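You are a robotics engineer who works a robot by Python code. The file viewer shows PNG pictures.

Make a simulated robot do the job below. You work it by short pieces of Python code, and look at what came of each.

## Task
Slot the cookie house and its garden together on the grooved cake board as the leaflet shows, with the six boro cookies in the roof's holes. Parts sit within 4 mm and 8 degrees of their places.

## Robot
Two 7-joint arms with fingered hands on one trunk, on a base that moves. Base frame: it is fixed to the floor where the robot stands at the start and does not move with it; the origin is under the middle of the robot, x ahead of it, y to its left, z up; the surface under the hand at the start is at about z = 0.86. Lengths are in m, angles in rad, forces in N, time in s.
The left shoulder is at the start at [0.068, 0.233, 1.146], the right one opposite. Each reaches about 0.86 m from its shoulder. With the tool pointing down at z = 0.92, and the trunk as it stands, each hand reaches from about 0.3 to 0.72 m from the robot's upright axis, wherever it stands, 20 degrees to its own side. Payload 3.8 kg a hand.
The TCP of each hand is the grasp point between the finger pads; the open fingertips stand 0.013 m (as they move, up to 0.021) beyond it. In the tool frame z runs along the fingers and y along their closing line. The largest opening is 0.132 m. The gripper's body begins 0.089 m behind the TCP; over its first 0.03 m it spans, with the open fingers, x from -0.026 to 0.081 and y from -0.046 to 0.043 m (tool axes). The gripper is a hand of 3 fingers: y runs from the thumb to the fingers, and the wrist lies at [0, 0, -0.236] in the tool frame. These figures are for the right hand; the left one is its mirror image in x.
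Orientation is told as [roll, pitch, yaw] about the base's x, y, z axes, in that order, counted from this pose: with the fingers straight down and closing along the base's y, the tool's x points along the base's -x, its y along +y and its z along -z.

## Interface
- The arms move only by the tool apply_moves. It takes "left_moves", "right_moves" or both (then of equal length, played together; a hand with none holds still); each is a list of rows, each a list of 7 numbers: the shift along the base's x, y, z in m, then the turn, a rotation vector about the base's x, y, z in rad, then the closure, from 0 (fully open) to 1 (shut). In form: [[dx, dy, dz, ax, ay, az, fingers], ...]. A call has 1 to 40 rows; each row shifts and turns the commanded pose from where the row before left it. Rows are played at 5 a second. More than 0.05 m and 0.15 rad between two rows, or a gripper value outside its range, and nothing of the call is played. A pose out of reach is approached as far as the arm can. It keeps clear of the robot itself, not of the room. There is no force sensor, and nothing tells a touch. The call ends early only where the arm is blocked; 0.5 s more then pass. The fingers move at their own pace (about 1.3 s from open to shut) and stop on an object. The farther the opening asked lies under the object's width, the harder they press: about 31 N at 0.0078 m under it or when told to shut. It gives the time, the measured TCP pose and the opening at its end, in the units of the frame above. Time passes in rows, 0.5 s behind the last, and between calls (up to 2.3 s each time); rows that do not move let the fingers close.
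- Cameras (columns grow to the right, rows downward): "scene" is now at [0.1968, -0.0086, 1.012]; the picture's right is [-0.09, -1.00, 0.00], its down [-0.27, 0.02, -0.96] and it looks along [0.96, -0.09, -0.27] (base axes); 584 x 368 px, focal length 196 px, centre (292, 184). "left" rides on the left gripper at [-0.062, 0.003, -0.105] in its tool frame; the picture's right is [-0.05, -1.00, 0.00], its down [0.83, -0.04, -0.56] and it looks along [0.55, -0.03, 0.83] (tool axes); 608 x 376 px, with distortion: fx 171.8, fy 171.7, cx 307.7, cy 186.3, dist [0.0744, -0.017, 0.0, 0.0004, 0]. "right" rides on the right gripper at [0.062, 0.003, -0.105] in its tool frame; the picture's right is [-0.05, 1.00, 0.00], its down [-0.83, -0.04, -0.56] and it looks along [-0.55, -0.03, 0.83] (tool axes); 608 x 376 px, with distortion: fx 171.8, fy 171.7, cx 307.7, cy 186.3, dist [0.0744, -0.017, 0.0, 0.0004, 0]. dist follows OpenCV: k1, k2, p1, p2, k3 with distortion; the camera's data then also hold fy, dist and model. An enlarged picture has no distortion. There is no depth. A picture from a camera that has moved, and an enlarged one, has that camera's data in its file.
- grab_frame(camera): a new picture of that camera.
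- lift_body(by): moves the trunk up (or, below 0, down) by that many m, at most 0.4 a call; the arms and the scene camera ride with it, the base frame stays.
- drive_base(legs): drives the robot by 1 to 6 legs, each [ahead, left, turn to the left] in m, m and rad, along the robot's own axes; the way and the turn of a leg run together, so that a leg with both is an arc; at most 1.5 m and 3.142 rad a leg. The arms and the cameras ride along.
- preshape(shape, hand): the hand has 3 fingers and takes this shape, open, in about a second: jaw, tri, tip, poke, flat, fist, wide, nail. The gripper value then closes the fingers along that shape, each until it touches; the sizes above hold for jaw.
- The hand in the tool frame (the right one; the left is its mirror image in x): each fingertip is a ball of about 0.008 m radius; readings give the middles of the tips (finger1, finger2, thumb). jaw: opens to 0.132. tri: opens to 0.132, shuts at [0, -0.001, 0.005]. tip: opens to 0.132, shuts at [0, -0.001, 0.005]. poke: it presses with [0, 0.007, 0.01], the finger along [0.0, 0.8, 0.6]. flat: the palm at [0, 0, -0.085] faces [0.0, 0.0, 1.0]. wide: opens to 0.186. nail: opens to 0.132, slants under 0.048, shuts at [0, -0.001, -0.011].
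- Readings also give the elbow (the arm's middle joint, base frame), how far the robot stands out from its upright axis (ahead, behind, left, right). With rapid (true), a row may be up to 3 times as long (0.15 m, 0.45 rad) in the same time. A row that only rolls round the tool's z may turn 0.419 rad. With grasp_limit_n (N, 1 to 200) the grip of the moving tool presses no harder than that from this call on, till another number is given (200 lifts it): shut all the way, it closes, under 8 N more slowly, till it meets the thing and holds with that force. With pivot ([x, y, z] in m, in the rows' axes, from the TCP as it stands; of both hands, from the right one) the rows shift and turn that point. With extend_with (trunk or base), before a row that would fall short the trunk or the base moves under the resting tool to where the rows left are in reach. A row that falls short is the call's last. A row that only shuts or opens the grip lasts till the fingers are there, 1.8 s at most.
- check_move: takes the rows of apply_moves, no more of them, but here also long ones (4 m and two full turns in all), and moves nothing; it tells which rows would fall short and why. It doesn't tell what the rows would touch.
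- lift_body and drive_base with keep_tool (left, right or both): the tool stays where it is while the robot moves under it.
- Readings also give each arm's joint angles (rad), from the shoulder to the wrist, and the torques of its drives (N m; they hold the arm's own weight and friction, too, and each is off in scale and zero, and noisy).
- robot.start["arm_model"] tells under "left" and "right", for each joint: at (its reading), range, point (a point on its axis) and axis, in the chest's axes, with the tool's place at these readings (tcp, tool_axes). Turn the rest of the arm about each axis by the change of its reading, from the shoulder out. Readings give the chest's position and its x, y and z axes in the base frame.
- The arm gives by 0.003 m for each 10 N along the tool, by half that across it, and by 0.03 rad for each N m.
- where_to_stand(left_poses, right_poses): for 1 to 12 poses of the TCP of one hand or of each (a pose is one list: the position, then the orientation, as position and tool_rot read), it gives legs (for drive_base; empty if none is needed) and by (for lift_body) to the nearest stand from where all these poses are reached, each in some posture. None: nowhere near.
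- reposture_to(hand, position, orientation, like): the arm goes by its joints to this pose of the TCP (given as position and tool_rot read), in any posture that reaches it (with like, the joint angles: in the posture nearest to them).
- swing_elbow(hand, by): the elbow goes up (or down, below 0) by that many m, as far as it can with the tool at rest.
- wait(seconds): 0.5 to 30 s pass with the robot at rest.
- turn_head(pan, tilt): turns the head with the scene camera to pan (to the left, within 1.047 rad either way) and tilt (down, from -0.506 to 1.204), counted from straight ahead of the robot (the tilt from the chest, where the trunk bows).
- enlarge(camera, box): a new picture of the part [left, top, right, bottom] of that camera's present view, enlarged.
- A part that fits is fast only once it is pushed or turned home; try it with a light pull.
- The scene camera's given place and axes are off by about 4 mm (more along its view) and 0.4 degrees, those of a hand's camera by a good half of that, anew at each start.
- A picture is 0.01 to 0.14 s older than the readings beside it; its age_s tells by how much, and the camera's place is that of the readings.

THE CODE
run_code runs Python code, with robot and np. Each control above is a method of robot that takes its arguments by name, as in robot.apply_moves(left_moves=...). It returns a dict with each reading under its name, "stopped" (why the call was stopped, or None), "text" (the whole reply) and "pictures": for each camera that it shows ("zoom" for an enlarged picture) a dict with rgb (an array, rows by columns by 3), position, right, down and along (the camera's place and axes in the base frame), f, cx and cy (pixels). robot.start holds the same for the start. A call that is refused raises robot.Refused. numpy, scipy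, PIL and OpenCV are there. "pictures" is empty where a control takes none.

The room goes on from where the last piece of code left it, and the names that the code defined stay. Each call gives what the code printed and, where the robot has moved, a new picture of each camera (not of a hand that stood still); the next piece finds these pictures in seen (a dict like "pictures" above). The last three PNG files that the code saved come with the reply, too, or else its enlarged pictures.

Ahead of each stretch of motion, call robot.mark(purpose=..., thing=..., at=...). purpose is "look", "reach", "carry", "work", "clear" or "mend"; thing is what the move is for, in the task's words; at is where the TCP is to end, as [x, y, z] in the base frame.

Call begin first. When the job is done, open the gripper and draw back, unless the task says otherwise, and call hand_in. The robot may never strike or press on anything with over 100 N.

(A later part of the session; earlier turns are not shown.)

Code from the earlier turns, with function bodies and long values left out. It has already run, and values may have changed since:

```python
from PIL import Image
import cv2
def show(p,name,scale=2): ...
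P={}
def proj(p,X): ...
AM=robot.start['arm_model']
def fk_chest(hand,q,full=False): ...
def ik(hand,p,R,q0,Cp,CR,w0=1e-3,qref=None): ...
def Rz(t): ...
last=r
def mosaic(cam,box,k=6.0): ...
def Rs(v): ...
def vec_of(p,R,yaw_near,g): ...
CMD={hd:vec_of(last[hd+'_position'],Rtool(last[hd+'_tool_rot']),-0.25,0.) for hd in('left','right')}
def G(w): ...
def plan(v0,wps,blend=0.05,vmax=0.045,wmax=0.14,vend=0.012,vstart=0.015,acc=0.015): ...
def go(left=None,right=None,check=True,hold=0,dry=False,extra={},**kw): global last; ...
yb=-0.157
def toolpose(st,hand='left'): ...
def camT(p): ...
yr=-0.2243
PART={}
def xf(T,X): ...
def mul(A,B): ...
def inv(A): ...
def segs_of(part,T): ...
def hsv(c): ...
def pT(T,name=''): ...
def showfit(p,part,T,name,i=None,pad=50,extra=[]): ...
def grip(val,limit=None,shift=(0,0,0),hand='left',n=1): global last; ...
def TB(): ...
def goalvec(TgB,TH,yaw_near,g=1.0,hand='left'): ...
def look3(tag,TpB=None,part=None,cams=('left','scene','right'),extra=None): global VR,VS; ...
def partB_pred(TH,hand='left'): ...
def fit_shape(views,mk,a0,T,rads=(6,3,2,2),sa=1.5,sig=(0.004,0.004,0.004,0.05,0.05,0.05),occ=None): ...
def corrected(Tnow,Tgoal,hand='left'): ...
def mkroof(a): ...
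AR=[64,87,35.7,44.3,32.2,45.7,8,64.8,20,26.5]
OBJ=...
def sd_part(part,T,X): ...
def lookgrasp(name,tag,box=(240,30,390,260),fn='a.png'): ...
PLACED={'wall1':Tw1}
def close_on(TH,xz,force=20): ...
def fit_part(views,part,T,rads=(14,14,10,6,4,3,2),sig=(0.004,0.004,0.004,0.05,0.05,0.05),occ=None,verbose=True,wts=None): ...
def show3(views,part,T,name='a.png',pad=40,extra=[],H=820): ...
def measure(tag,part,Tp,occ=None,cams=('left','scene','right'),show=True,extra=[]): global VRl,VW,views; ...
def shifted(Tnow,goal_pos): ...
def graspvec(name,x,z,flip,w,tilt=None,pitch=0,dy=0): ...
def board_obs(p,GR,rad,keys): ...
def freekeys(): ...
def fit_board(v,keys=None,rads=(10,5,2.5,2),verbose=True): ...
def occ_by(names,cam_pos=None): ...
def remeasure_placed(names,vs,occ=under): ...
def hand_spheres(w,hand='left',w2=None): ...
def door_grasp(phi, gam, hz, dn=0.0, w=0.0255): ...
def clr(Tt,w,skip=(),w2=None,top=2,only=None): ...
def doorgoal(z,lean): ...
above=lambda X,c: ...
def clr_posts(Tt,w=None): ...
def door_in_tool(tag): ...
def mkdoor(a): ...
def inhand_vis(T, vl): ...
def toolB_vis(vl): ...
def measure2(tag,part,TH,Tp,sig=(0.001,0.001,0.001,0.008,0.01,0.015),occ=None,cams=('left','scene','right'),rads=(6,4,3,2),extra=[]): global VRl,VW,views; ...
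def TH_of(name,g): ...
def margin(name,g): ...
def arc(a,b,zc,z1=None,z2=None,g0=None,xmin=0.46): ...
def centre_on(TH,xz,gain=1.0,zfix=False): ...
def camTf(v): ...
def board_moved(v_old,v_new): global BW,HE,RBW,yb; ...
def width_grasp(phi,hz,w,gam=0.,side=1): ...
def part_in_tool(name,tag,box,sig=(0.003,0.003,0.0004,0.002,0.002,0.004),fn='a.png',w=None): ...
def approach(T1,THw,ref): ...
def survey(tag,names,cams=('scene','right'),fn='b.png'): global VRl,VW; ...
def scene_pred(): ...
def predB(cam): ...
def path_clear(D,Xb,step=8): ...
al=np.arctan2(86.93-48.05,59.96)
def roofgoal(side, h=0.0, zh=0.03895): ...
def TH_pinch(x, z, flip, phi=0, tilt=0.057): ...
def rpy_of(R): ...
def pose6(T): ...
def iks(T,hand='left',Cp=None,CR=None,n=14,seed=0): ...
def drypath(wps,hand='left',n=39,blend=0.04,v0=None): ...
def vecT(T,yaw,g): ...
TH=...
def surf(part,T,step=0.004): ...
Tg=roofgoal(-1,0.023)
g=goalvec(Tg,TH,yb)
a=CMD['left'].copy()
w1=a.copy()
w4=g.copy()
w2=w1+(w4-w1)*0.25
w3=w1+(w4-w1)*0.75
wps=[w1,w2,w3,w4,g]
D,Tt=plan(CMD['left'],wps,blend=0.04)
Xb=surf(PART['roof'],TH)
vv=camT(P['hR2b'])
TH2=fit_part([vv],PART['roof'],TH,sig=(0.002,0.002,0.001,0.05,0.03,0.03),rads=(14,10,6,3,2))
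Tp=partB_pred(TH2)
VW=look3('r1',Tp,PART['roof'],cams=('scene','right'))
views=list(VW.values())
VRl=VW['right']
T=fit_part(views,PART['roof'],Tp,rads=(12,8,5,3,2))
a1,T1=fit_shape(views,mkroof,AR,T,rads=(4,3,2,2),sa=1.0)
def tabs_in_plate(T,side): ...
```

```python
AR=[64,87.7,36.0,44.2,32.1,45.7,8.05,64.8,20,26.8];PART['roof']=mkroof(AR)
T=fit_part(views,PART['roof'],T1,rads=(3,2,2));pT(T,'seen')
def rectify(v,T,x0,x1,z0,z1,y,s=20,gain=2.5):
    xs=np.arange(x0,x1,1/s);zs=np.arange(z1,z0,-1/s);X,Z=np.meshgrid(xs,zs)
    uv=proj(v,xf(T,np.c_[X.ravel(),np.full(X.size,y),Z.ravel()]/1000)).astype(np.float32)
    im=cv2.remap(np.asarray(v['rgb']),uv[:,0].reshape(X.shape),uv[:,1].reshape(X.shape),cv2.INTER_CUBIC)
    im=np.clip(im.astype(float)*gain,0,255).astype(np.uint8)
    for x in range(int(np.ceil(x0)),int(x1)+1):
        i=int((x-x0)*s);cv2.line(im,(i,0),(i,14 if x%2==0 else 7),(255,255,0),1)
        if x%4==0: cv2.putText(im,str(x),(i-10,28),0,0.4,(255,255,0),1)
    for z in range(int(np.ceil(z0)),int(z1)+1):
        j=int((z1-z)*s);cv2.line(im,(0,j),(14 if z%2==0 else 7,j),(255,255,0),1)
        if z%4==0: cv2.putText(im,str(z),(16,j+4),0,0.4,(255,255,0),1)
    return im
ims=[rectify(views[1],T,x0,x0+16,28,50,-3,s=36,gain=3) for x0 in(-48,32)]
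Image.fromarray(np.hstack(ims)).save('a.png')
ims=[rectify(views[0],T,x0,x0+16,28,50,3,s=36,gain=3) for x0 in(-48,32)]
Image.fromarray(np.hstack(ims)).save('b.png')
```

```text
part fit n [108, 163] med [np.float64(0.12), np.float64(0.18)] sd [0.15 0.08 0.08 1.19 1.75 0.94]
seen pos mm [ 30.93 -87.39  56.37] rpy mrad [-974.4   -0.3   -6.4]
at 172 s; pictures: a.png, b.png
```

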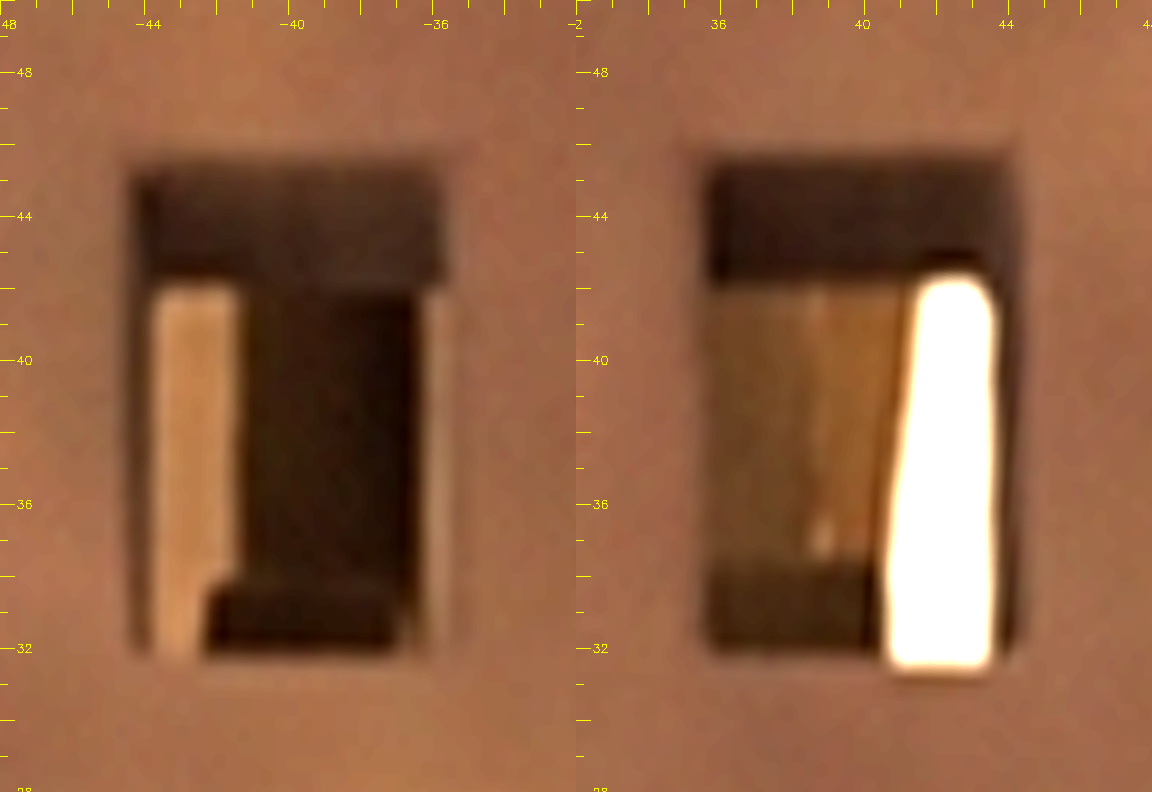

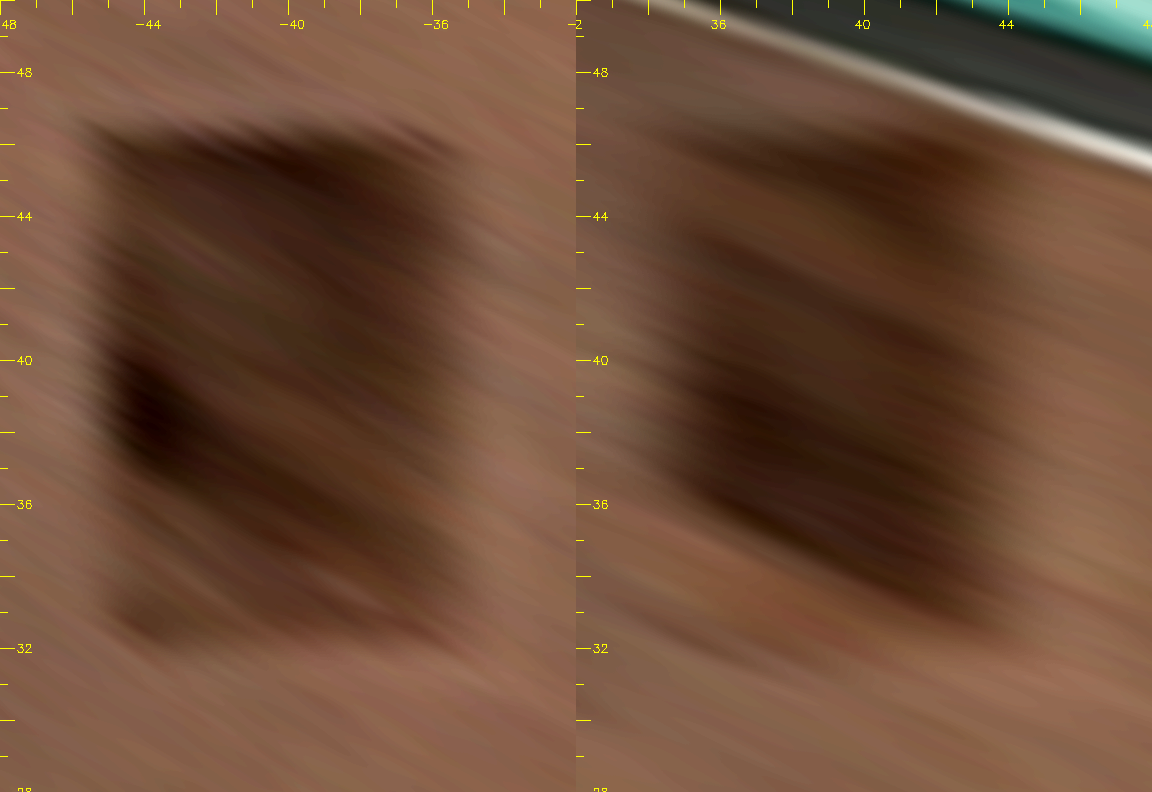

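```python
AR=[64,87.7,35.8,44.2,32.1,45.8,8.05,64.8,20,26.8];PART['roof']=mkroof(AR)
def roofmeasure(tag,Tp,side,cams=('scene','right'),rads=(8,5,3,2),sig=(0.002,0.002,0.002,0.02,0.02,0.02),useleft=True,occ=None):
    global VW,views,VRl,TH
    VW=look3(tag,Tp,PART['roof'],cams=cams);views=list(VW.values());VRl=VW.get('right',VRl)
    T=fit_part(views,PART['roof'],Tp,rads=rads,sig=sig,occ=occ);pT(T,'seen');pT(mul(inv(roofgoal(side)),T),'vs goal');tabs_in_plate(T,side)
    show3(views,PART['roof'],T,H=620,extra=[]);return T
TH=TH2
w1=corrected(T,roofgoal(-1,0.0128))
print(w1-CMD['left'])
go(left=[w1],vstart=0.003,vmax=0.006,vend=0.003,acc=0.002)
T=roofmeasure('r2',roofgoal(-1,0.0128),-1)
```

```text
[-0.0004  0.0056 -0.006  -0.0217 -0.0023  0.0067  0.    ]
3 rows; t 173.2 stopped None
left meas [ 0.4745 -0.3826  0.983  -0.9332  0.1423 -0.1525  0.0018] err mm/mrad [-0.1  0.2 -0.7 -1.1  1.9 -5.4] q [1.724, 0.951, -1.274, 1.923, -1.403, 0.586, -0.218]
board fit: med 0.047 inl 570 / 570
scene cam shift mm [-0.33 -0.9  -0.16]
board fit: med 0.039 inl 257 / 259
right cam shift mm [-0.54 -1.43  1.39]
part fit n [103, 163] med [np.float64(0.14), np.float64(0.18)] sd [0.12 0.08 0.08 1.28 1.79 0.92]
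seen pos mm [ 30.44 -83.68  52.17] rpy mrad [-997.4    0.5    1.4]
vs goal pos mm [  0.34 -13.47  -0.35] rpy mrad [-1.9 -0.9  1.1]
gable2 tab foot [-40.14 -16.4   39.33] tab top [-40.19  -5.4   39.31]
gable1 tab foot [ 39.04 -16.34  39.47] tab top [39.   -5.34 39.47]
at 173 s; pictures: scene, left, a.png
```

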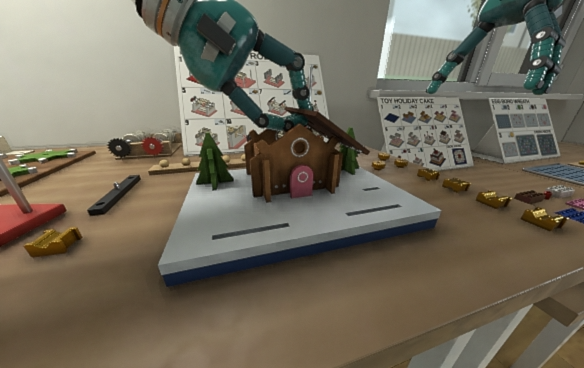

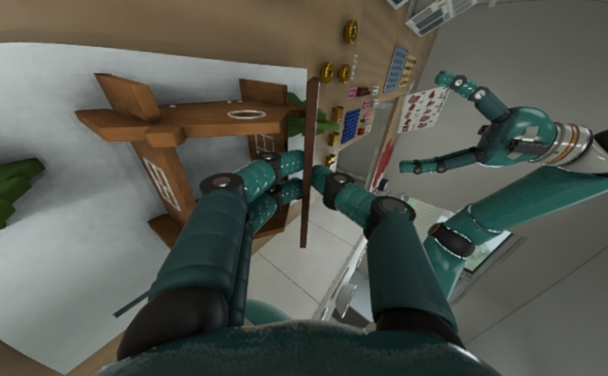

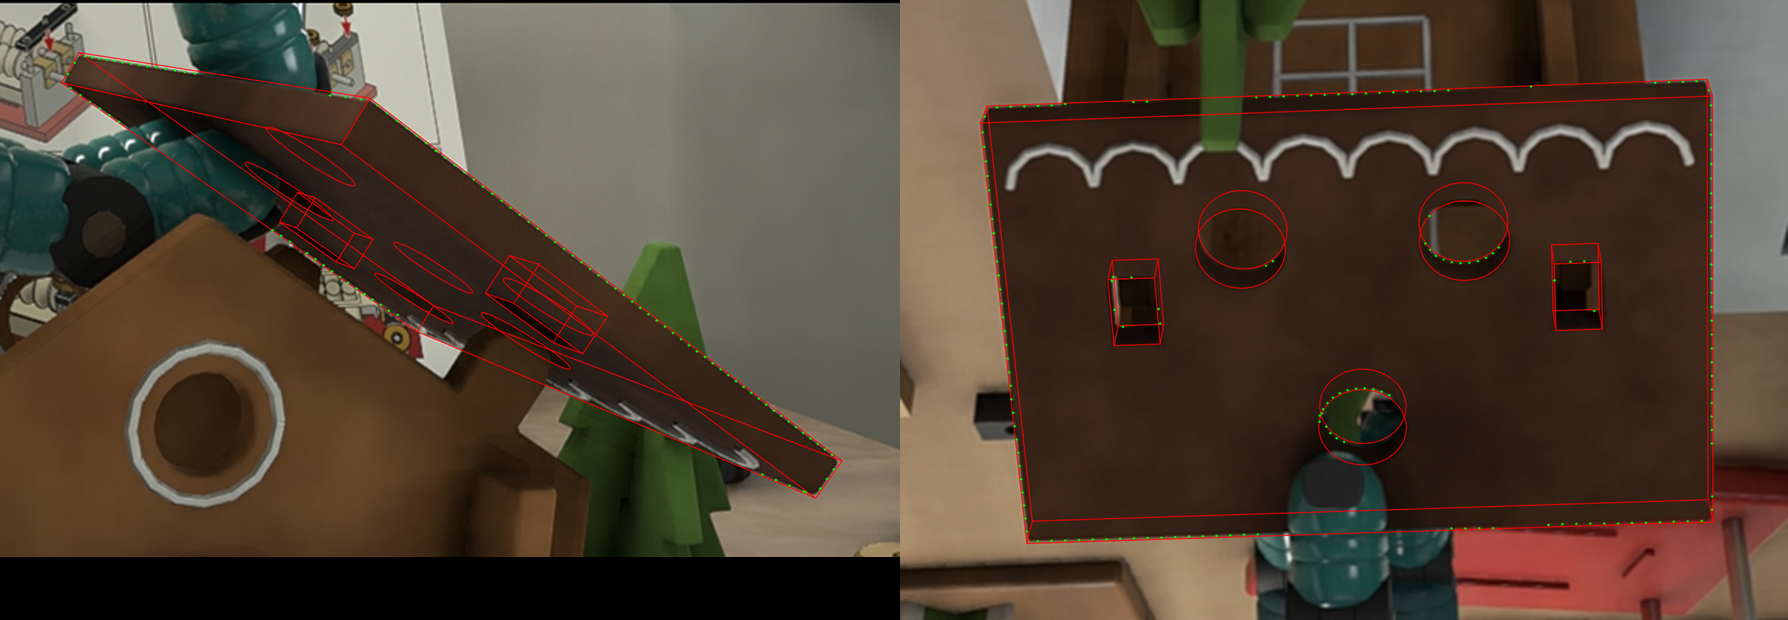

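```python
def rg(side,h,dx=0,ds=0):
    T_=roofgoal(side,h);return (T_[0]+T_[1]@[dx,0,ds],T_[1])
w1=shifted(T,rg(-1,0.0118,-0.0002)[0]);w2=shifted(T,rg(-1,0.006,-0.0002)[0])
go(left=[w1,w2],blend=0.001,vstart=0.002,vmax=0.004,vend=0.002,acc=0.0015)
T=roofmeasure('r3',roofgoal(-1,0.006),-1)
```

```text
3 rows; t 174.1 stopped None
left meas [ 0.475  -0.3765  0.9778 -0.932   0.1437 -0.153   0.0018] err mm/mrad [ 0.3  1.9  0.2  0.1  3.3 -5.9] q [1.709, 0.965, -1.276, 1.937, -1.408, 0.578, -0.227]
board fit: med 0.051 inl 570 / 570
scene cam shift mm [-0.31 -0.89 -0.17]
board fit: med 0.049 inl 258 / 258
right cam shift mm [-0.43 -1.43  0.93]
part fit n [94, 185] med [np.float64(0.16), np.float64(0.28)] sd [0.14 0.14 0.11 1.48 2.14 1.52]
seen pos mm [ 29.31 -78.11  46.6 ] rpy mrad [-998.4   -1.2    4.2]
vs goal pos mm [-0.79 -5.77  1.28] rpy mrad [-2.9 -4.2  1.3]
gable2 tab foot [-38.89  -8.66  37.82] tab top [-38.94   2.34  37.79]
gable1 tab foot [40.29 -8.59 37.69] tab top [40.25  2.41 37.68]
at 174 s; pictures: scene, left, a.png
```

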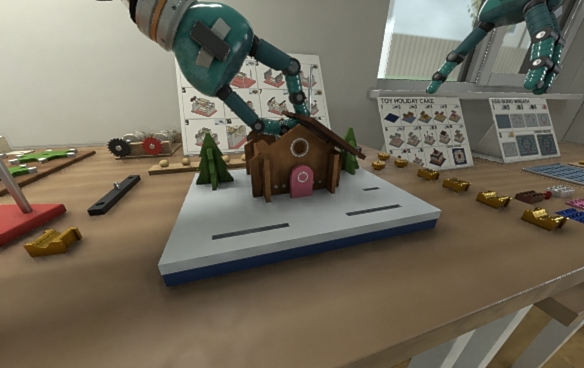

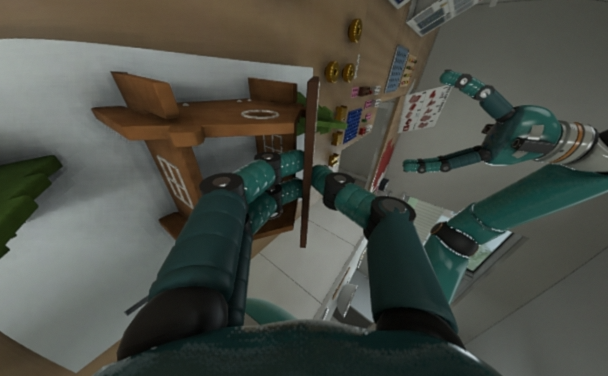

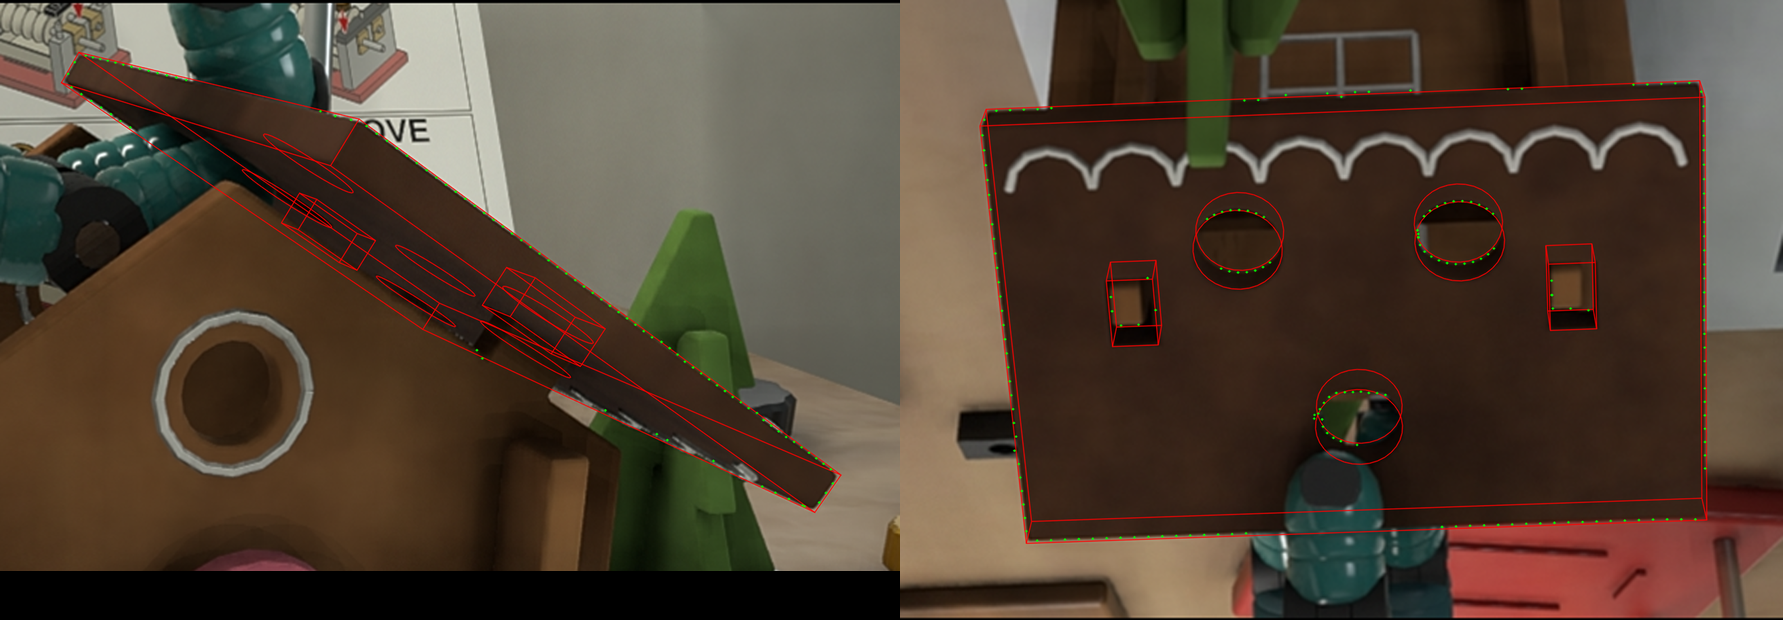

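```python
w1=shifted(T,rg(-1,0.0045,-0.0003,0.0003)[0]);w2=shifted(T,rg(-1,0.0006,-0.0003,0.0002)[0])
go(left=[w1,w2],blend=0.001,vstart=0.002,vmax=0.003,vend=0.0015,acc=0.001)
T=roofmeasure('r4',roofgoal(-1,0.0006),-1)
```

```text
3 rows; t 175.0 stopped None
left meas [ 0.475  -0.3741  0.9721 -0.9313  0.1417 -0.151   0.0018] err mm/mrad [-0.5  2.5 -0.6  0.8  1.3 -3.9] q [1.696, 0.967, -1.278, 1.936, -1.41, 0.574, -0.237]
board fit: med 0.056 inl 571 / 571
scene cam shift mm [-0.32 -0.94 -0.17]
board fit: med 0.051 inl 258 / 258
right cam shift mm [-0.73 -1.35  1.33]
part fit n [79, 177] med [np.float64(0.17), np.float64(0.14)] sd [0.11 0.14 0.11 1.48 1.95 1.54]
seen pos mm [ 29.85 -76.05  41.6 ] rpy mrad [-997.3    2.     3.6]
vs goal pos mm [-0.25 -0.45  0.3 ] rpy mrad [-1.8 -1.9  3.6]
gable2 tab foot [-39.51  -3.48  38.69] tab top [-39.59   7.52  38.68]
gable1 tab foot [39.67 -3.22 38.75] tab top [39.59  7.78 38.75]
at 175 s; pictures: scene, left, a.png
```

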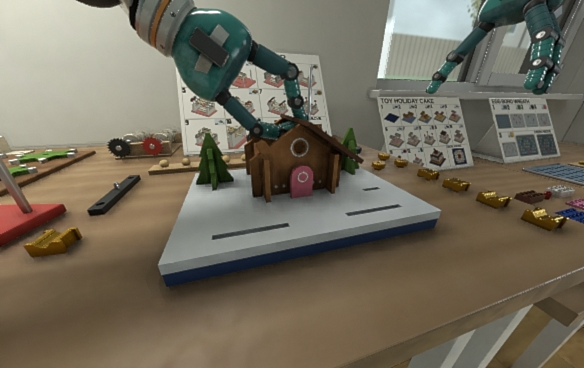

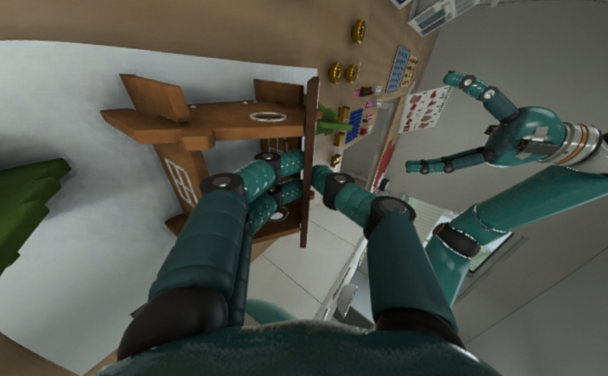

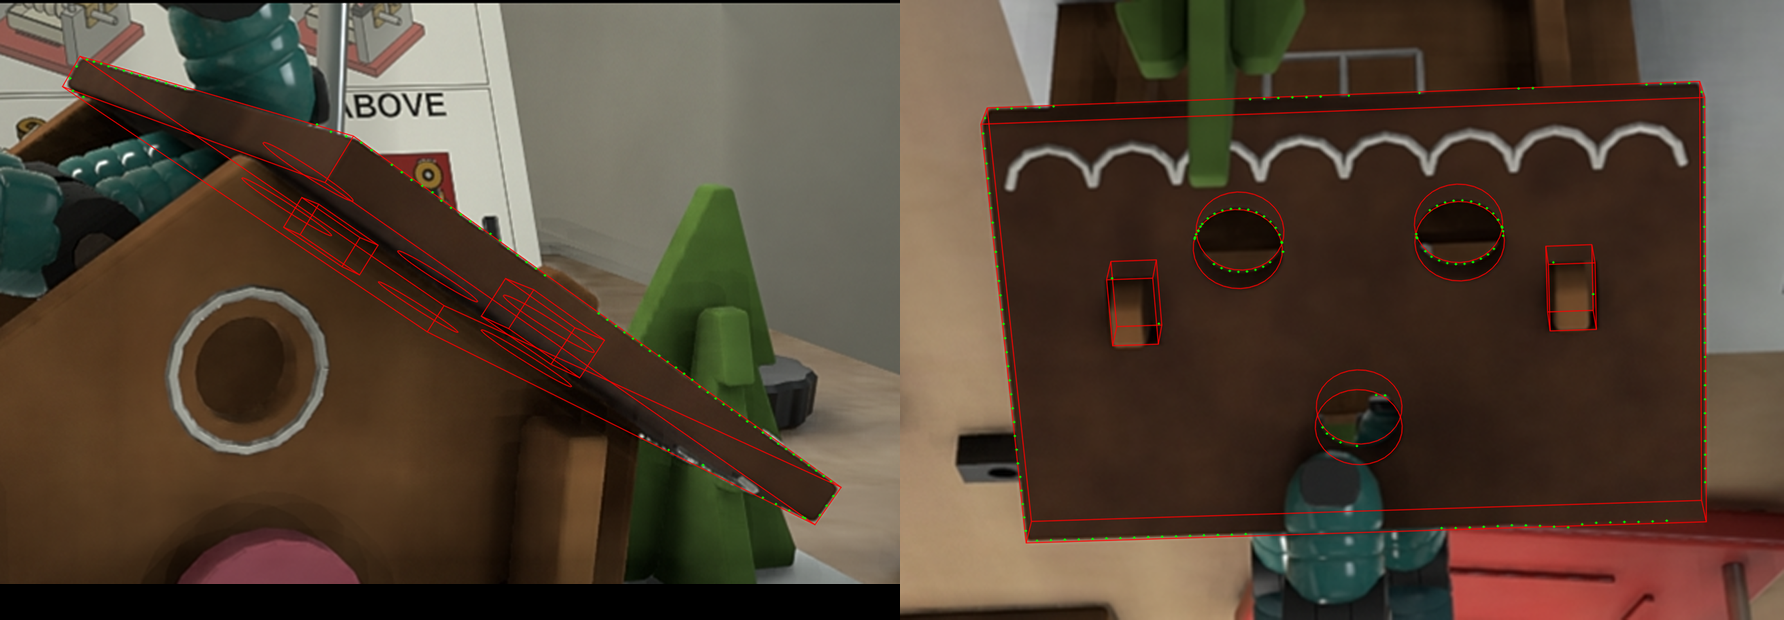

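```python
print(clr(toolpose(last),0.018,top=4))
robot.mark(purpose='clear',thing='roof plate (right side)',at=[0.48,-0.34,0.995])
grip(G(0.017),n=1)
T=roofmeasure('r5',roofgoal(-1,0.0),-1)
```

```text
[(10.9, 'wall1', 10), (11.0, 'gable1', 8), (20.3, 'gable2', 35), (31.9, 'wall2', 45)]
t 176.2 stopped None
left meas [ 0.4749 -0.3741  0.9724 -0.9313  0.1417 -0.151   0.0172] err mm/mrad [-0.6  2.5 -0.3  0.8  1.3 -3.9] q [1.696, 0.967, -1.278, 1.937, -1.41, 0.574, -0.237]
[[-0.0115, 0.0155, 0.0049], [0.013, 0.0167, 0.0041], [0.0002, -0.0177, 0.0043]]
board fit: med 0.053 inl 569 / 571
scene cam shift mm [-0.32 -0.92 -0.15]
board fit: med 0.058 inl 257 / 258
right cam shift mm [-0.64 -1.31  1.45]
part fit n [92, 170] med [np.float64(0.2), np.float64(0.14)] sd [0.11 0.13 0.11 1.4  1.97 1.51]
seen pos mm [ 29.74 -76.21  40.75] rpy mrad [-995.5    0.8    1.7]
vs goal pos mm [-0.36  0.18 -0.3 ] rpy mrad [-0.  -1.   1.6]
gable2 tab foot [-39.44  -2.84  39.24] tab top [-39.49   8.16  39.25]
gable1 tab foot [39.74 -2.74 39.38] tab top [39.69  8.26 39.4 ]
at 176 s; pictures: scene, left, a.png
```

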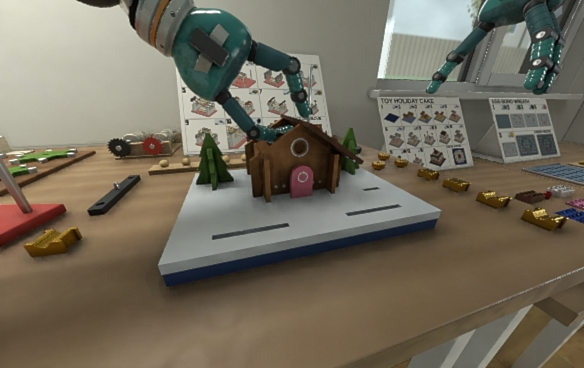

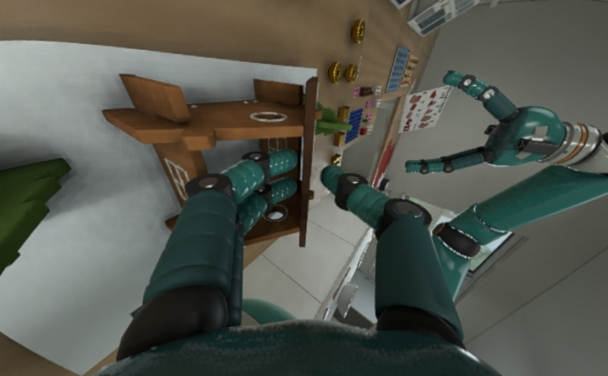

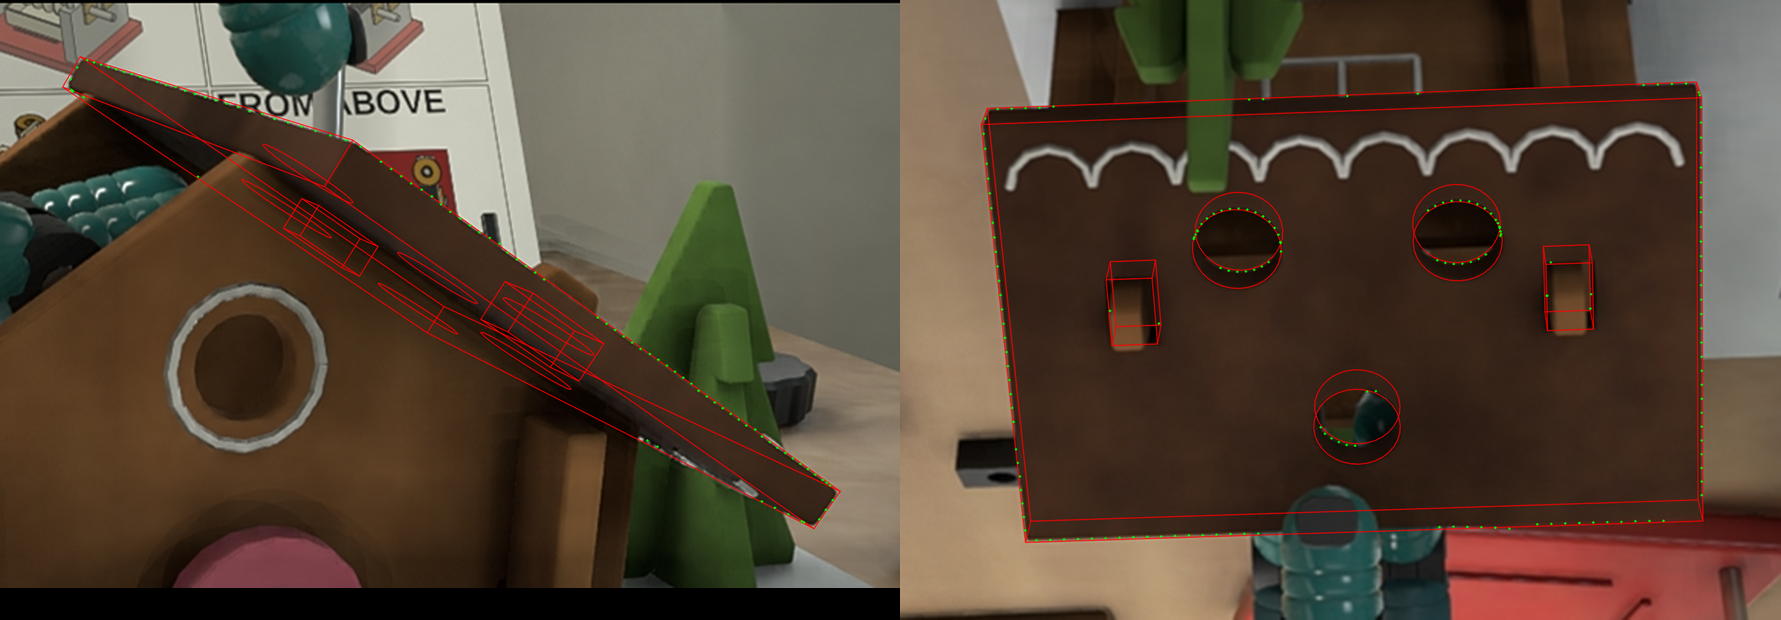

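```python
PLACED['roof2']=T;OBJ['roof2']=('roof',mul(TB(),T))
OBJ['roof1']=('roof',(np.array([0.50586,0.4168,0.867]),Rz(-0.2255)))
def basepose(): b=last['robot x, y, heading'];return (np.array([b[0],b[1],0]),Rz(b[2]))
def viaBase(T,leg):  # where pose T would lie for the robot as it stands, had it driven by leg
    B=basepose();B2=mul(B,(np.array([leg[0],leg[1],0]),Rz(leg[2])));return mul(mul(B,inv(B2)),T)
cur=CMD['left'].copy();wd=cur.copy();wd[:3]-=Rs(cur)[:,2]*0.035
wu=wd.copy();wu[2]+=0.05
for phi in (1.2,1.4,1.57):
  THx=TH_pinch(-55.5,62,0,phi)
  Ta=mul(OBJ['roof1'][1],inv(THx));Tb=mul(mul(TB(),roofgoal(1)),inv(THx))
  a=vecT(Ta,yr,G(0.02));b=vecT(Tb,yb-0.5,1);print('phi',phi,a.round(3),b.round(3),clr(Tb,0.002,top=3),clr(Tb,0.018,top=3))
  ap=a.copy();ap[:3]-=Ta[1][:,2]*0.03;ap[2]+=0.04
  m=wu+(ap-wu)*0.5;m[0]=0.47;m[2]=1.06
  r=drypath([wd,wu,m,ap,a]);print('  pick:',r['text'][:500].split('left fingertips')[0])
```

```text
phi 1.2 [ 0.448  0.43   0.931 -0.196 -1.184 -0.186  0.848] [ 0.416 -0.333  0.96   0.262 -1.397 -0.847  1.   ] [(1.8, 'gable2', 67), (13.1, 'roof2', 0), (16.2, 'door', 52)] [(0.7, 'gable2', 67), (10.1, 'door', 50), (18.3, 'wall1', 46)]
  pick: left hand would fall short: row 22, 23, 24, 25, 26, 27, 28, 29, 30, 31, 32, 33, 34, 35, 36, 37 (row 22: joint 2, 4 at its end (1 is at the shoulder); short by 0.024 m and 0.052 rad; another posture of the arm reaches the last pose; with extend_with the robot looks for a place from which the rows are in reach)

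phi 1.4 [ 0.447  0.43   0.93  -0.234 -1.381 -0.177  0.848] [ 0.416 -0.333  0.96   0.022 -1.526 -0.99   1.   ] [(1.9, 'gable2', 67), (12.6, 'roof2', 0), (16.0, 'door', 52)] [(0.8, 'gable2', 67), (9.9, 'door', 50), (18.4, 'wall1', 46)]
  pick: left hand would fall short: row 16, 17, 18, 19, 20, 21, 22, 23, 24, 26, 27, 28, 29, 30, 31, 32, 33, 34, 35, 36, 37 (row 16: joint 4 at its end (1 is at the shoulder); short by 0.019 m and 0.035 rad; another posture of the arm reaches the last pose; with extend_with the robot looks for a place from which the rows are in reach)

phi 1.57 [ 0.447  0.43   0.929 -0.263 -1.548 -0.169  0.848] [ 0.416 -0.332  0.959 -0.207 -1.605 -1.123  1.   ] [(2.3, 'gable2', 67), (12.5, 'roof2', 0), (15.7, 'door', 52)] [(1.1, 'gable2', 67), (9.7, 'door', 50), (18.5, 'roof2', 0)]
  pick: left hand would fall short: row 18, 19, 20, 21, 22, 24 (row 18: joint 4 at its end (1 is at the shoulder); short by 0.024 m and 0.052 rad; another posture of the arm reaches the last pose; with extend_with the robot looks for a place from which the rows are in reach)
at 176 s; pictures: scene
```

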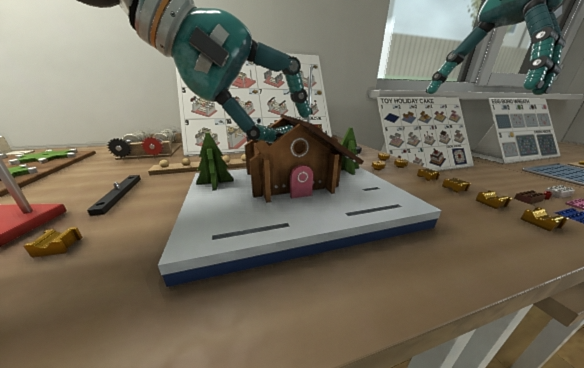

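```python
def vb(v,leg):
    T_=viaBase((np.array(v[:3]),Rs(v)),leg);return vec_of(T_[0],T_[1],v[5]-leg[2],v[6])
def seq(phi):
    THx=TH_pinch(-55.5,62,0,phi)
    Ta=mul(OBJ['roof1'][1],inv(THx));Tb=mul(mul(TB(),roofgoal(1)),inv(THx))
    a=vecT(Ta,yr,G(0.02));b=vecT(Tb,yb-0.5,1)
    ap=a.copy();ap[:3]-=Ta[1][:,2]*0.035;ap[2]+=0.03
    au=a.copy();au[2]=1.06
    bu=b.copy();bu[2]=1.05
    m=au+(bu-au)*0.5;m[2]=1.08
    return ap,a,au,m,bu,b
for leg in [(-0.15,0,0),(-0.2,0,0),(-0.25,0,0),(-0.3,0,0),(-0.2,-0.07,0),(-0.25,-0.07,0),(-0.25,0,-0.2)]:
  for phi in (1.2,1.45):
    S=[vb(v,leg) for v in seq(phi)]
    m=wu+(S[0]-wu)*0.5;m[2]=1.06;m[0]=max(m[0],0.55)
    r=drypath([wd,wu,m]+S);print(leg,phi,r['text'][:330].split('left fingertips')[0].strip())
```

```text
(-0.15, 0, 0) 1.2 left hand would fall short: row 17, 18, 23, 24, 27, 28, 29, 30, 31, 32, 33, 34, 35, 36, 37, 38 (row 17: joint 2, 7 at its end (1 is at the shoulder); short by 0.011 m and 0.035 rad; another posture of the arm reaches the last pose; with extend_with the robot looks for a place from which the rows are in reach)
(-0.15, 0, 0) 1.45 left hand would fall short: row 15, 16, 17, 18, 25, 26, 27, 28, 29, 30, 31, 32, 33, 34, 35, 36, 37, 38, 39 (row 15: joint 2, 7 at its end (1 is at the shoulder); short by 0.042 m and 0.087 rad; another posture of the arm reaches the last pose; with extend_with the robot looks for a place from which the rows are in reach)
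left fi
(-0.2, 0, 0) 1.2 left hand would fall short: row 31, 32, 33, 34, 35, 36, 37, 38 (row 31: joint 2, 7 at its end (1 is at the shoulder); short by 0.042 m and 0.052 rad; another posture of the arm reaches the last pose; with extend_with the robot looks for a place from which the rows are in reach)
(-0.2, 0, 0) 1.45 left hand would fall short: row 16, 17, 18, 27, 31, 32, 33, 34, 35, 36, 37, 38 (row 16: joint 2, 7 at its end (1 is at the shoulder); short by 0.028 m and 0.07 rad; another posture of the arm reaches the last pose; with extend_with the robot looks for a place from which the rows are in reach)
(-0.25, 0, 0) 1.2 left hand would fall short: row 30, 31, 32, 33, 34, 35, 36, 37, 38 (row 30: joint 2, 7 at its end (1 is at the shoulder); short by 0.018 m and 0.035 rad; another posture of the arm reaches the last pose; with extend_with the robot looks for a place from which the rows are in reach)
(-0.25, 0, 0) 1.45 left hand would fall short: row 17, 18, 30, 31, 32, 33, 34, 35, 36, 37, 38 (row 17: joint 2, 7 at its end (1 is at the shoulder); short by 0.019 m and 0.052 rad; another posture of the arm reaches the last pose; with extend_with the robot looks for a place from which the rows are in reach)
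(-0.3, 0, 0) 1.2 left hand would fall short: row 18, 19, 29, 30, 31, 32, 33, 34, 35, 36, 37, 38 (row 18: joint 3, 7 at its end (1 is at the shoulder); short by 0.021 m and 0.035 rad; another posture of the arm reaches the last pose; with extend_with the robot looks for a place from which the rows are in reach)
(-0.3, 0, 0) 1.45 left hand would fall short: row 37, 38 (row 37: joint 3, 7 at its end (1 is at the shoulder); short by 0.035 m and 0.052 rad; another posture of the arm reaches the last pose; with extend_with the robot looks for a place from which the rows are in reach)
(-0.2, -0.07, 0) 1.2 left hand would fall short: row 32, 33, 34, 35, 36, 37, 38 (row 32: joint 2, 7 at its end (1 is at the shoulder); short by 0.034 m and 0.052 rad; another posture of the arm reaches the last pose; with extend_with the robot looks for a place from which the rows are in reach)
(-0.2, -0.07, 0) 1.45 left hand would fall short: row 17, 18, 19, 32, 33, 34, 35, 36, 37, 38 (row 17: joint 2, 7 at its end (1 is at the shoulder); short by 0.021 m and 0.052 rad; another posture of the arm reaches the last pose; with extend_with the robot looks for a place from which the rows are in reach)
(-0.25, -0.07, 0) 1.2 left hand would fall short: row 19 (row 19: joint 1, 3 at its end (1 is at the shoulder); short by 0.015 m and 0.017 rad; another posture of the arm reaches the last pose; with extend_with the robot looks for a place from which the rows are in reach)
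(-0.25, -0.07, 0) 1.45 left hand would fall short: row 18, 19, 32, 33, 34, 35, 36, 37, 38 (row 18: joint 2, 3, 7 at its end (1 is at the shoulder); short by 0.018 m and 0.035 rad; another posture of the arm reaches the last pose; with extend_with the robot looks for a place from which the rows are in reach)
(-0.25, 0, -0.2) 1.2 left hand would fall short: row 14, 15, 16, 23 (row 14: joint 2 at its end (1 is at the shoulder); short by 0.015 m and 0.035 rad; another posture of the arm reaches the last pose; with extend_with the robot looks for a place from which the rows are in reach)
(-0.25, 0, -0.2) 1.45 left hand would fall short: row 13, 14, 15, 16, 17, 18, 36, 37, 38 (row 13: joint 2 at its end (1 is at the shoulder); short by 0.019 m and 0.035 rad; another posture of the arm reaches the last pose; with extend_with the robot looks for a place from which the rows are in reach)
at 176 s; pictures: scene
```

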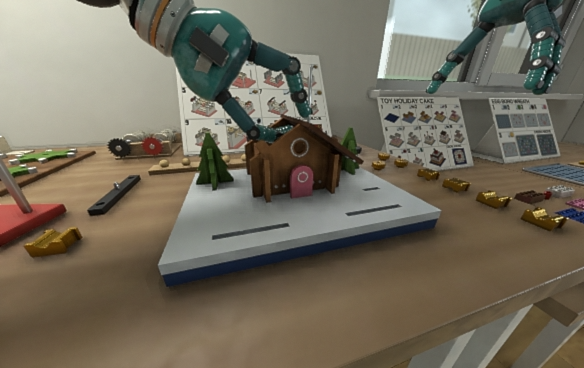

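```python
RG={h:np.array(AM[h]['range']) for h in('left','right')}
def manifold(T,hand='left',n=40,seed=1,Cp=None,CR=None):
    Cp=np.array(last['chest position']) if Cp is None else Cp;CR=np.array(last['chest axes']).T if CR is None else CR
    rs=np.random.RandomState(seed);rg_=RG[hand];out=[]
    for i in range(n):
        q0=rs.uniform(rg_[:,0],rg_[:,1]);q,e=ik(hand,T[0],T[1],q0,Cp,CR,w0=2e-4)
        if e<1e-3:
            pts=fk_chest(hand,q,True)[2]@CR.T+Cp;mg=np.minimum(q-rg_[:,0],rg_[:,1]-q).min();out.append((q,pts[3],mg))
    return out
def showman(M):
    for q,e,mg in sorted(M,key=lambda m:(m[0][5]>0,m[0][2])): print('   ',q.round(2),'elbow',e.round(2),'mg',round(mg,2))
leg=(-0.25,-0.05,0);S=seq(1.3)
for nm,v in(('rack',S[1]),('house',S[5])):
    print(nm);showman(manifold(viaBase((v[:3],Rs(v)),leg),n=36))
```

```text
rack
    [ 1.73  1.82 -2.52  1.22 -1.69 -0.84 -0.92] elbow [0.3  0.32 1.2 ] mg 0.05
    [ 1.42  1.85 -2.16  1.23 -1.74 -0.79 -0.91] elbow [0.3  0.32 1.19] mg 0.41
    [ 1.36  1.86 -2.09  1.24 -1.74 -0.79 -0.91] elbow [0.29 0.33 1.19] mg 0.48
    [ 1.27  1.86 -1.99  1.24 -1.75 -0.78 -0.91] elbow [0.29 0.33 1.19] mg 0.57
    [ 0.22  1.84 -0.84  1.23 -1.82 -0.69 -0.88] elbow [0.27 0.34 1.18] mg 0.72
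    [-0.25  1.69 -0.13  1.2  -2.16 -0.53 -0.75] elbow [0.24 0.35 1.15] mg 0.71
    [-0.26  1.65 -0.05  1.2  -2.26 -0.5  -0.7 ] elbow [0.24 0.35 1.14] mg 0.6
    [-0.23  1.49  0.18  1.2  -2.83 -0.39 -0.35] elbow [0.21 0.36 1.1 ] mg 0.03
    [-0.04  1.18  0.52  1.21  2.25 -0.5   0.44] elbow [0.2  0.34 1.01] mg 0.61
    [ 0.01  1.12  0.59  1.22  2.08 -0.56  0.52] elbow [0.2  0.34 1.  ] mg 0.79
    [ 0.2   0.94  0.82  1.23  1.64 -0.81  0.64] elbow [0.22 0.3  0.94] mg 1.19
    [ 0.29  0.87  0.93  1.23  1.49 -0.93  0.64] elbow [0.24 0.29 0.93] mg 1.08
    [ 0.57  0.73  1.24  1.24  1.12 -1.24  0.54] elbow [0.3  0.23 0.9 ] mg 0.77
    [ 0.95  0.68  1.65  1.25  0.64 -1.55  0.28] elbow [0.38 0.18 0.93] mg 0.45
    [ 1.71  1.83 -2.5   1.22  1.45  0.83  2.22] elbow [0.3  0.32 1.2 ] mg 0.07
    [ 1.7   1.83 -2.49  1.22  1.45  0.83  2.22] elbow [0.3  0.32 1.2 ] mg 0.08
    [ 1.19  1.86 -1.91  1.24  1.39  0.77  2.23] elbow [0.29 0.33 1.19] mg 0.66
    [ 0.74  1.87 -1.42  1.24  1.37  0.74  2.24] elbow [0.28 0.33 1.19] mg 0.7
    [ 0.55  1.86 -1.21  1.24  1.36  0.73  2.25] elbow [0.28 0.33 1.18] mg 0.7
    [ 0.36  1.85 -1.    1.23  1.34  0.71  2.25] elbow [0.28 0.33 1.18] mg 0.71
    [-0.05  1.81 -0.51  1.21  1.25  0.65  2.29] elbow [0.27 0.34 1.17] mg 0.72
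    [-0.12  1.79 -0.4   1.21  1.2   0.62  2.3 ] elbow [0.26 0.34 1.17] mg 0.7
    [-0.13  1.78 -0.38  1.21  1.19  0.62  2.3 ] elbow [0.26 0.34 1.17] mg 0.7
    [-0.24  1.71 -0.17  1.2   1.03  0.55  2.37] elbow [0.25 0.35 1.15] mg 0.63
    [-0.23  1.47  0.2   1.2   0.24  0.39  2.84] elbow [0.21 0.36 1.1 ] mg 0.16
    [-0.2   1.42  0.25  1.2   0.05  0.38  2.97] elbow [0.21 0.36 1.08] mg 0.03
    [-0.13  1.31  0.38  1.21 -0.45  0.41 -2.97] elbow [0.2  0.36 1.05] mg 0.03
    [-0.13  1.31  0.38  1.21 -0.45  0.41 -2.97] elbow [0.2  0.36 1.05] mg 0.03
    [-0.13  1.31  0.38  1.21 -0.45  0.41 -2.97] elbow [0.2  0.36 1.05] mg 0.03
    [-0.06  1.21  0.49  1.21 -0.81  0.48 -2.75] elbow [0.2  0.35 1.02] mg 0.25
    [ 0.1   1.03  0.7   1.22 -1.3   0.68 -2.54] elbow [0.21 0.32 0.97] mg 0.47
    [ 0.26  0.89  0.9   1.23 -1.61  0.89 -2.5 ] elbow [0.24 0.29 0.93] mg 0.5
    [1.74 1.1  2.54 1.22 2.51 1.56 2.55] elbow [0.45 0.2  1.14] mg 0.03
house
    [ 2.21  0.16 -2.18  1.42  0.71 -1.61  2.97] elbow [ 0.43 -0.16  1.19] mg 0.03
    [ 1.85  0.31 -1.7   1.43  0.2  -1.81  2.58] elbow [ 0.46 -0.1   1.1 ] mg 0.2
    [ 1.83  0.31 -1.67  1.43  0.17 -1.81  2.56] elbow [ 0.46 -0.1   1.1 ] mg 0.2
    [ 1.71  0.31 -1.51  1.43 -0.01 -1.82  2.41] elbow [ 0.46 -0.08  1.06] mg 0.18
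    [ 1.46  0.25 -1.18  1.43 -0.38 -1.76  2.12] elbow [ 0.44 -0.07  0.99] mg 0.24
    [ 1.41  0.23 -1.1   1.42 -0.46 -1.74  2.06] elbow [ 0.43 -0.07  0.97] mg 0.27
    [ 1.37  0.21 -1.06  1.42 -0.51 -1.72  2.02] elbow [ 0.42 -0.07  0.96] mg 0.29
    [ 1.34  0.19 -1.01  1.42 -0.56 -1.69  1.98] elbow [ 0.42 -0.07  0.95] mg 0.31
    [ 1.28  0.14 -0.92  1.42 -0.66 -1.65  1.91] elbow [ 0.4  -0.08  0.94] mg 0.36
    [ 1.12 -0.02 -0.67  1.41 -0.93 -1.46  1.74] elbow [ 0.35 -0.1   0.9 ] mg 0.38
    [ 0.93 -0.37 -0.26  1.4  -1.35 -1.08  1.56] elbow [ 0.26 -0.15  0.88] mg 0.03
    [ 2.35  0.03 -2.4   1.41 -2.2   1.45 -0.02] elbow [ 0.39 -0.19  1.22] mg 0.16
    [ 2.33  0.06 -2.36  1.41 -2.24  1.48 -0.05] elbow [ 0.4  -0.19  1.22] mg 0.2
    [ 2.07  0.24 -1.99  1.42 -2.63  1.72 -0.32] elbow [ 0.45 -0.13  1.16] mg 0.23
    [ 1.51  0.27 -1.24  1.43  2.83  1.78 -0.96] elbow [ 0.44 -0.07  1.  ] mg 0.03
    [ 1.51  0.27 -1.24  1.43  2.83  1.78 -0.96] elbow [ 0.44 -0.07  1.  ] mg 0.03
    [ 1.51  0.27 -1.24  1.43  2.83  1.78 -0.97] elbow [ 0.44 -0.07  1.  ] mg 0.03
    [ 1.16  0.03 -0.75  1.41  2.29  1.53 -1.36] elbow [ 0.37 -0.09  0.91] mg 0.43
    [ 1.15  0.02 -0.73  1.41  2.28  1.51 -1.37] elbow [ 0.36 -0.09  0.91] mg 0.42
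    [ 1.11 -0.03 -0.66  1.41  2.2   1.46 -1.41] elbow [ 0.35 -0.1   0.9 ] mg 0.37
    [ 0.93 -0.37 -0.26  1.4   1.8   1.08 -1.59] elbow [ 0.26 -0.15  0.88] mg 0.03
    [ 0.93 -0.37 -0.26  1.4   1.8   1.08 -1.59] elbow [ 0.26 -0.15  0.88] mg 0.03
at 176 s; pictures: none, as the robot has not moved
```

```python
pr=robot.grab_frame(camera='right')['pictures']['right'];pl=robot.grab_frame(camera='left')['pictures']['left']
show(pr,'a.png',2);show(pl,'b.png',2)
p=P['l0_room'];print(p['rgb'].shape,p['position'],p['along']);show(p,'c.png',min(1,1200/p['rgb'].shape[1]))
```

```text
(378, 608, 3) [0.4964 0.0724 1.2549] [-0.5541 -0.0287 -0.832 ]
at 176 s; pictures: a.png, b.png, c.png
```

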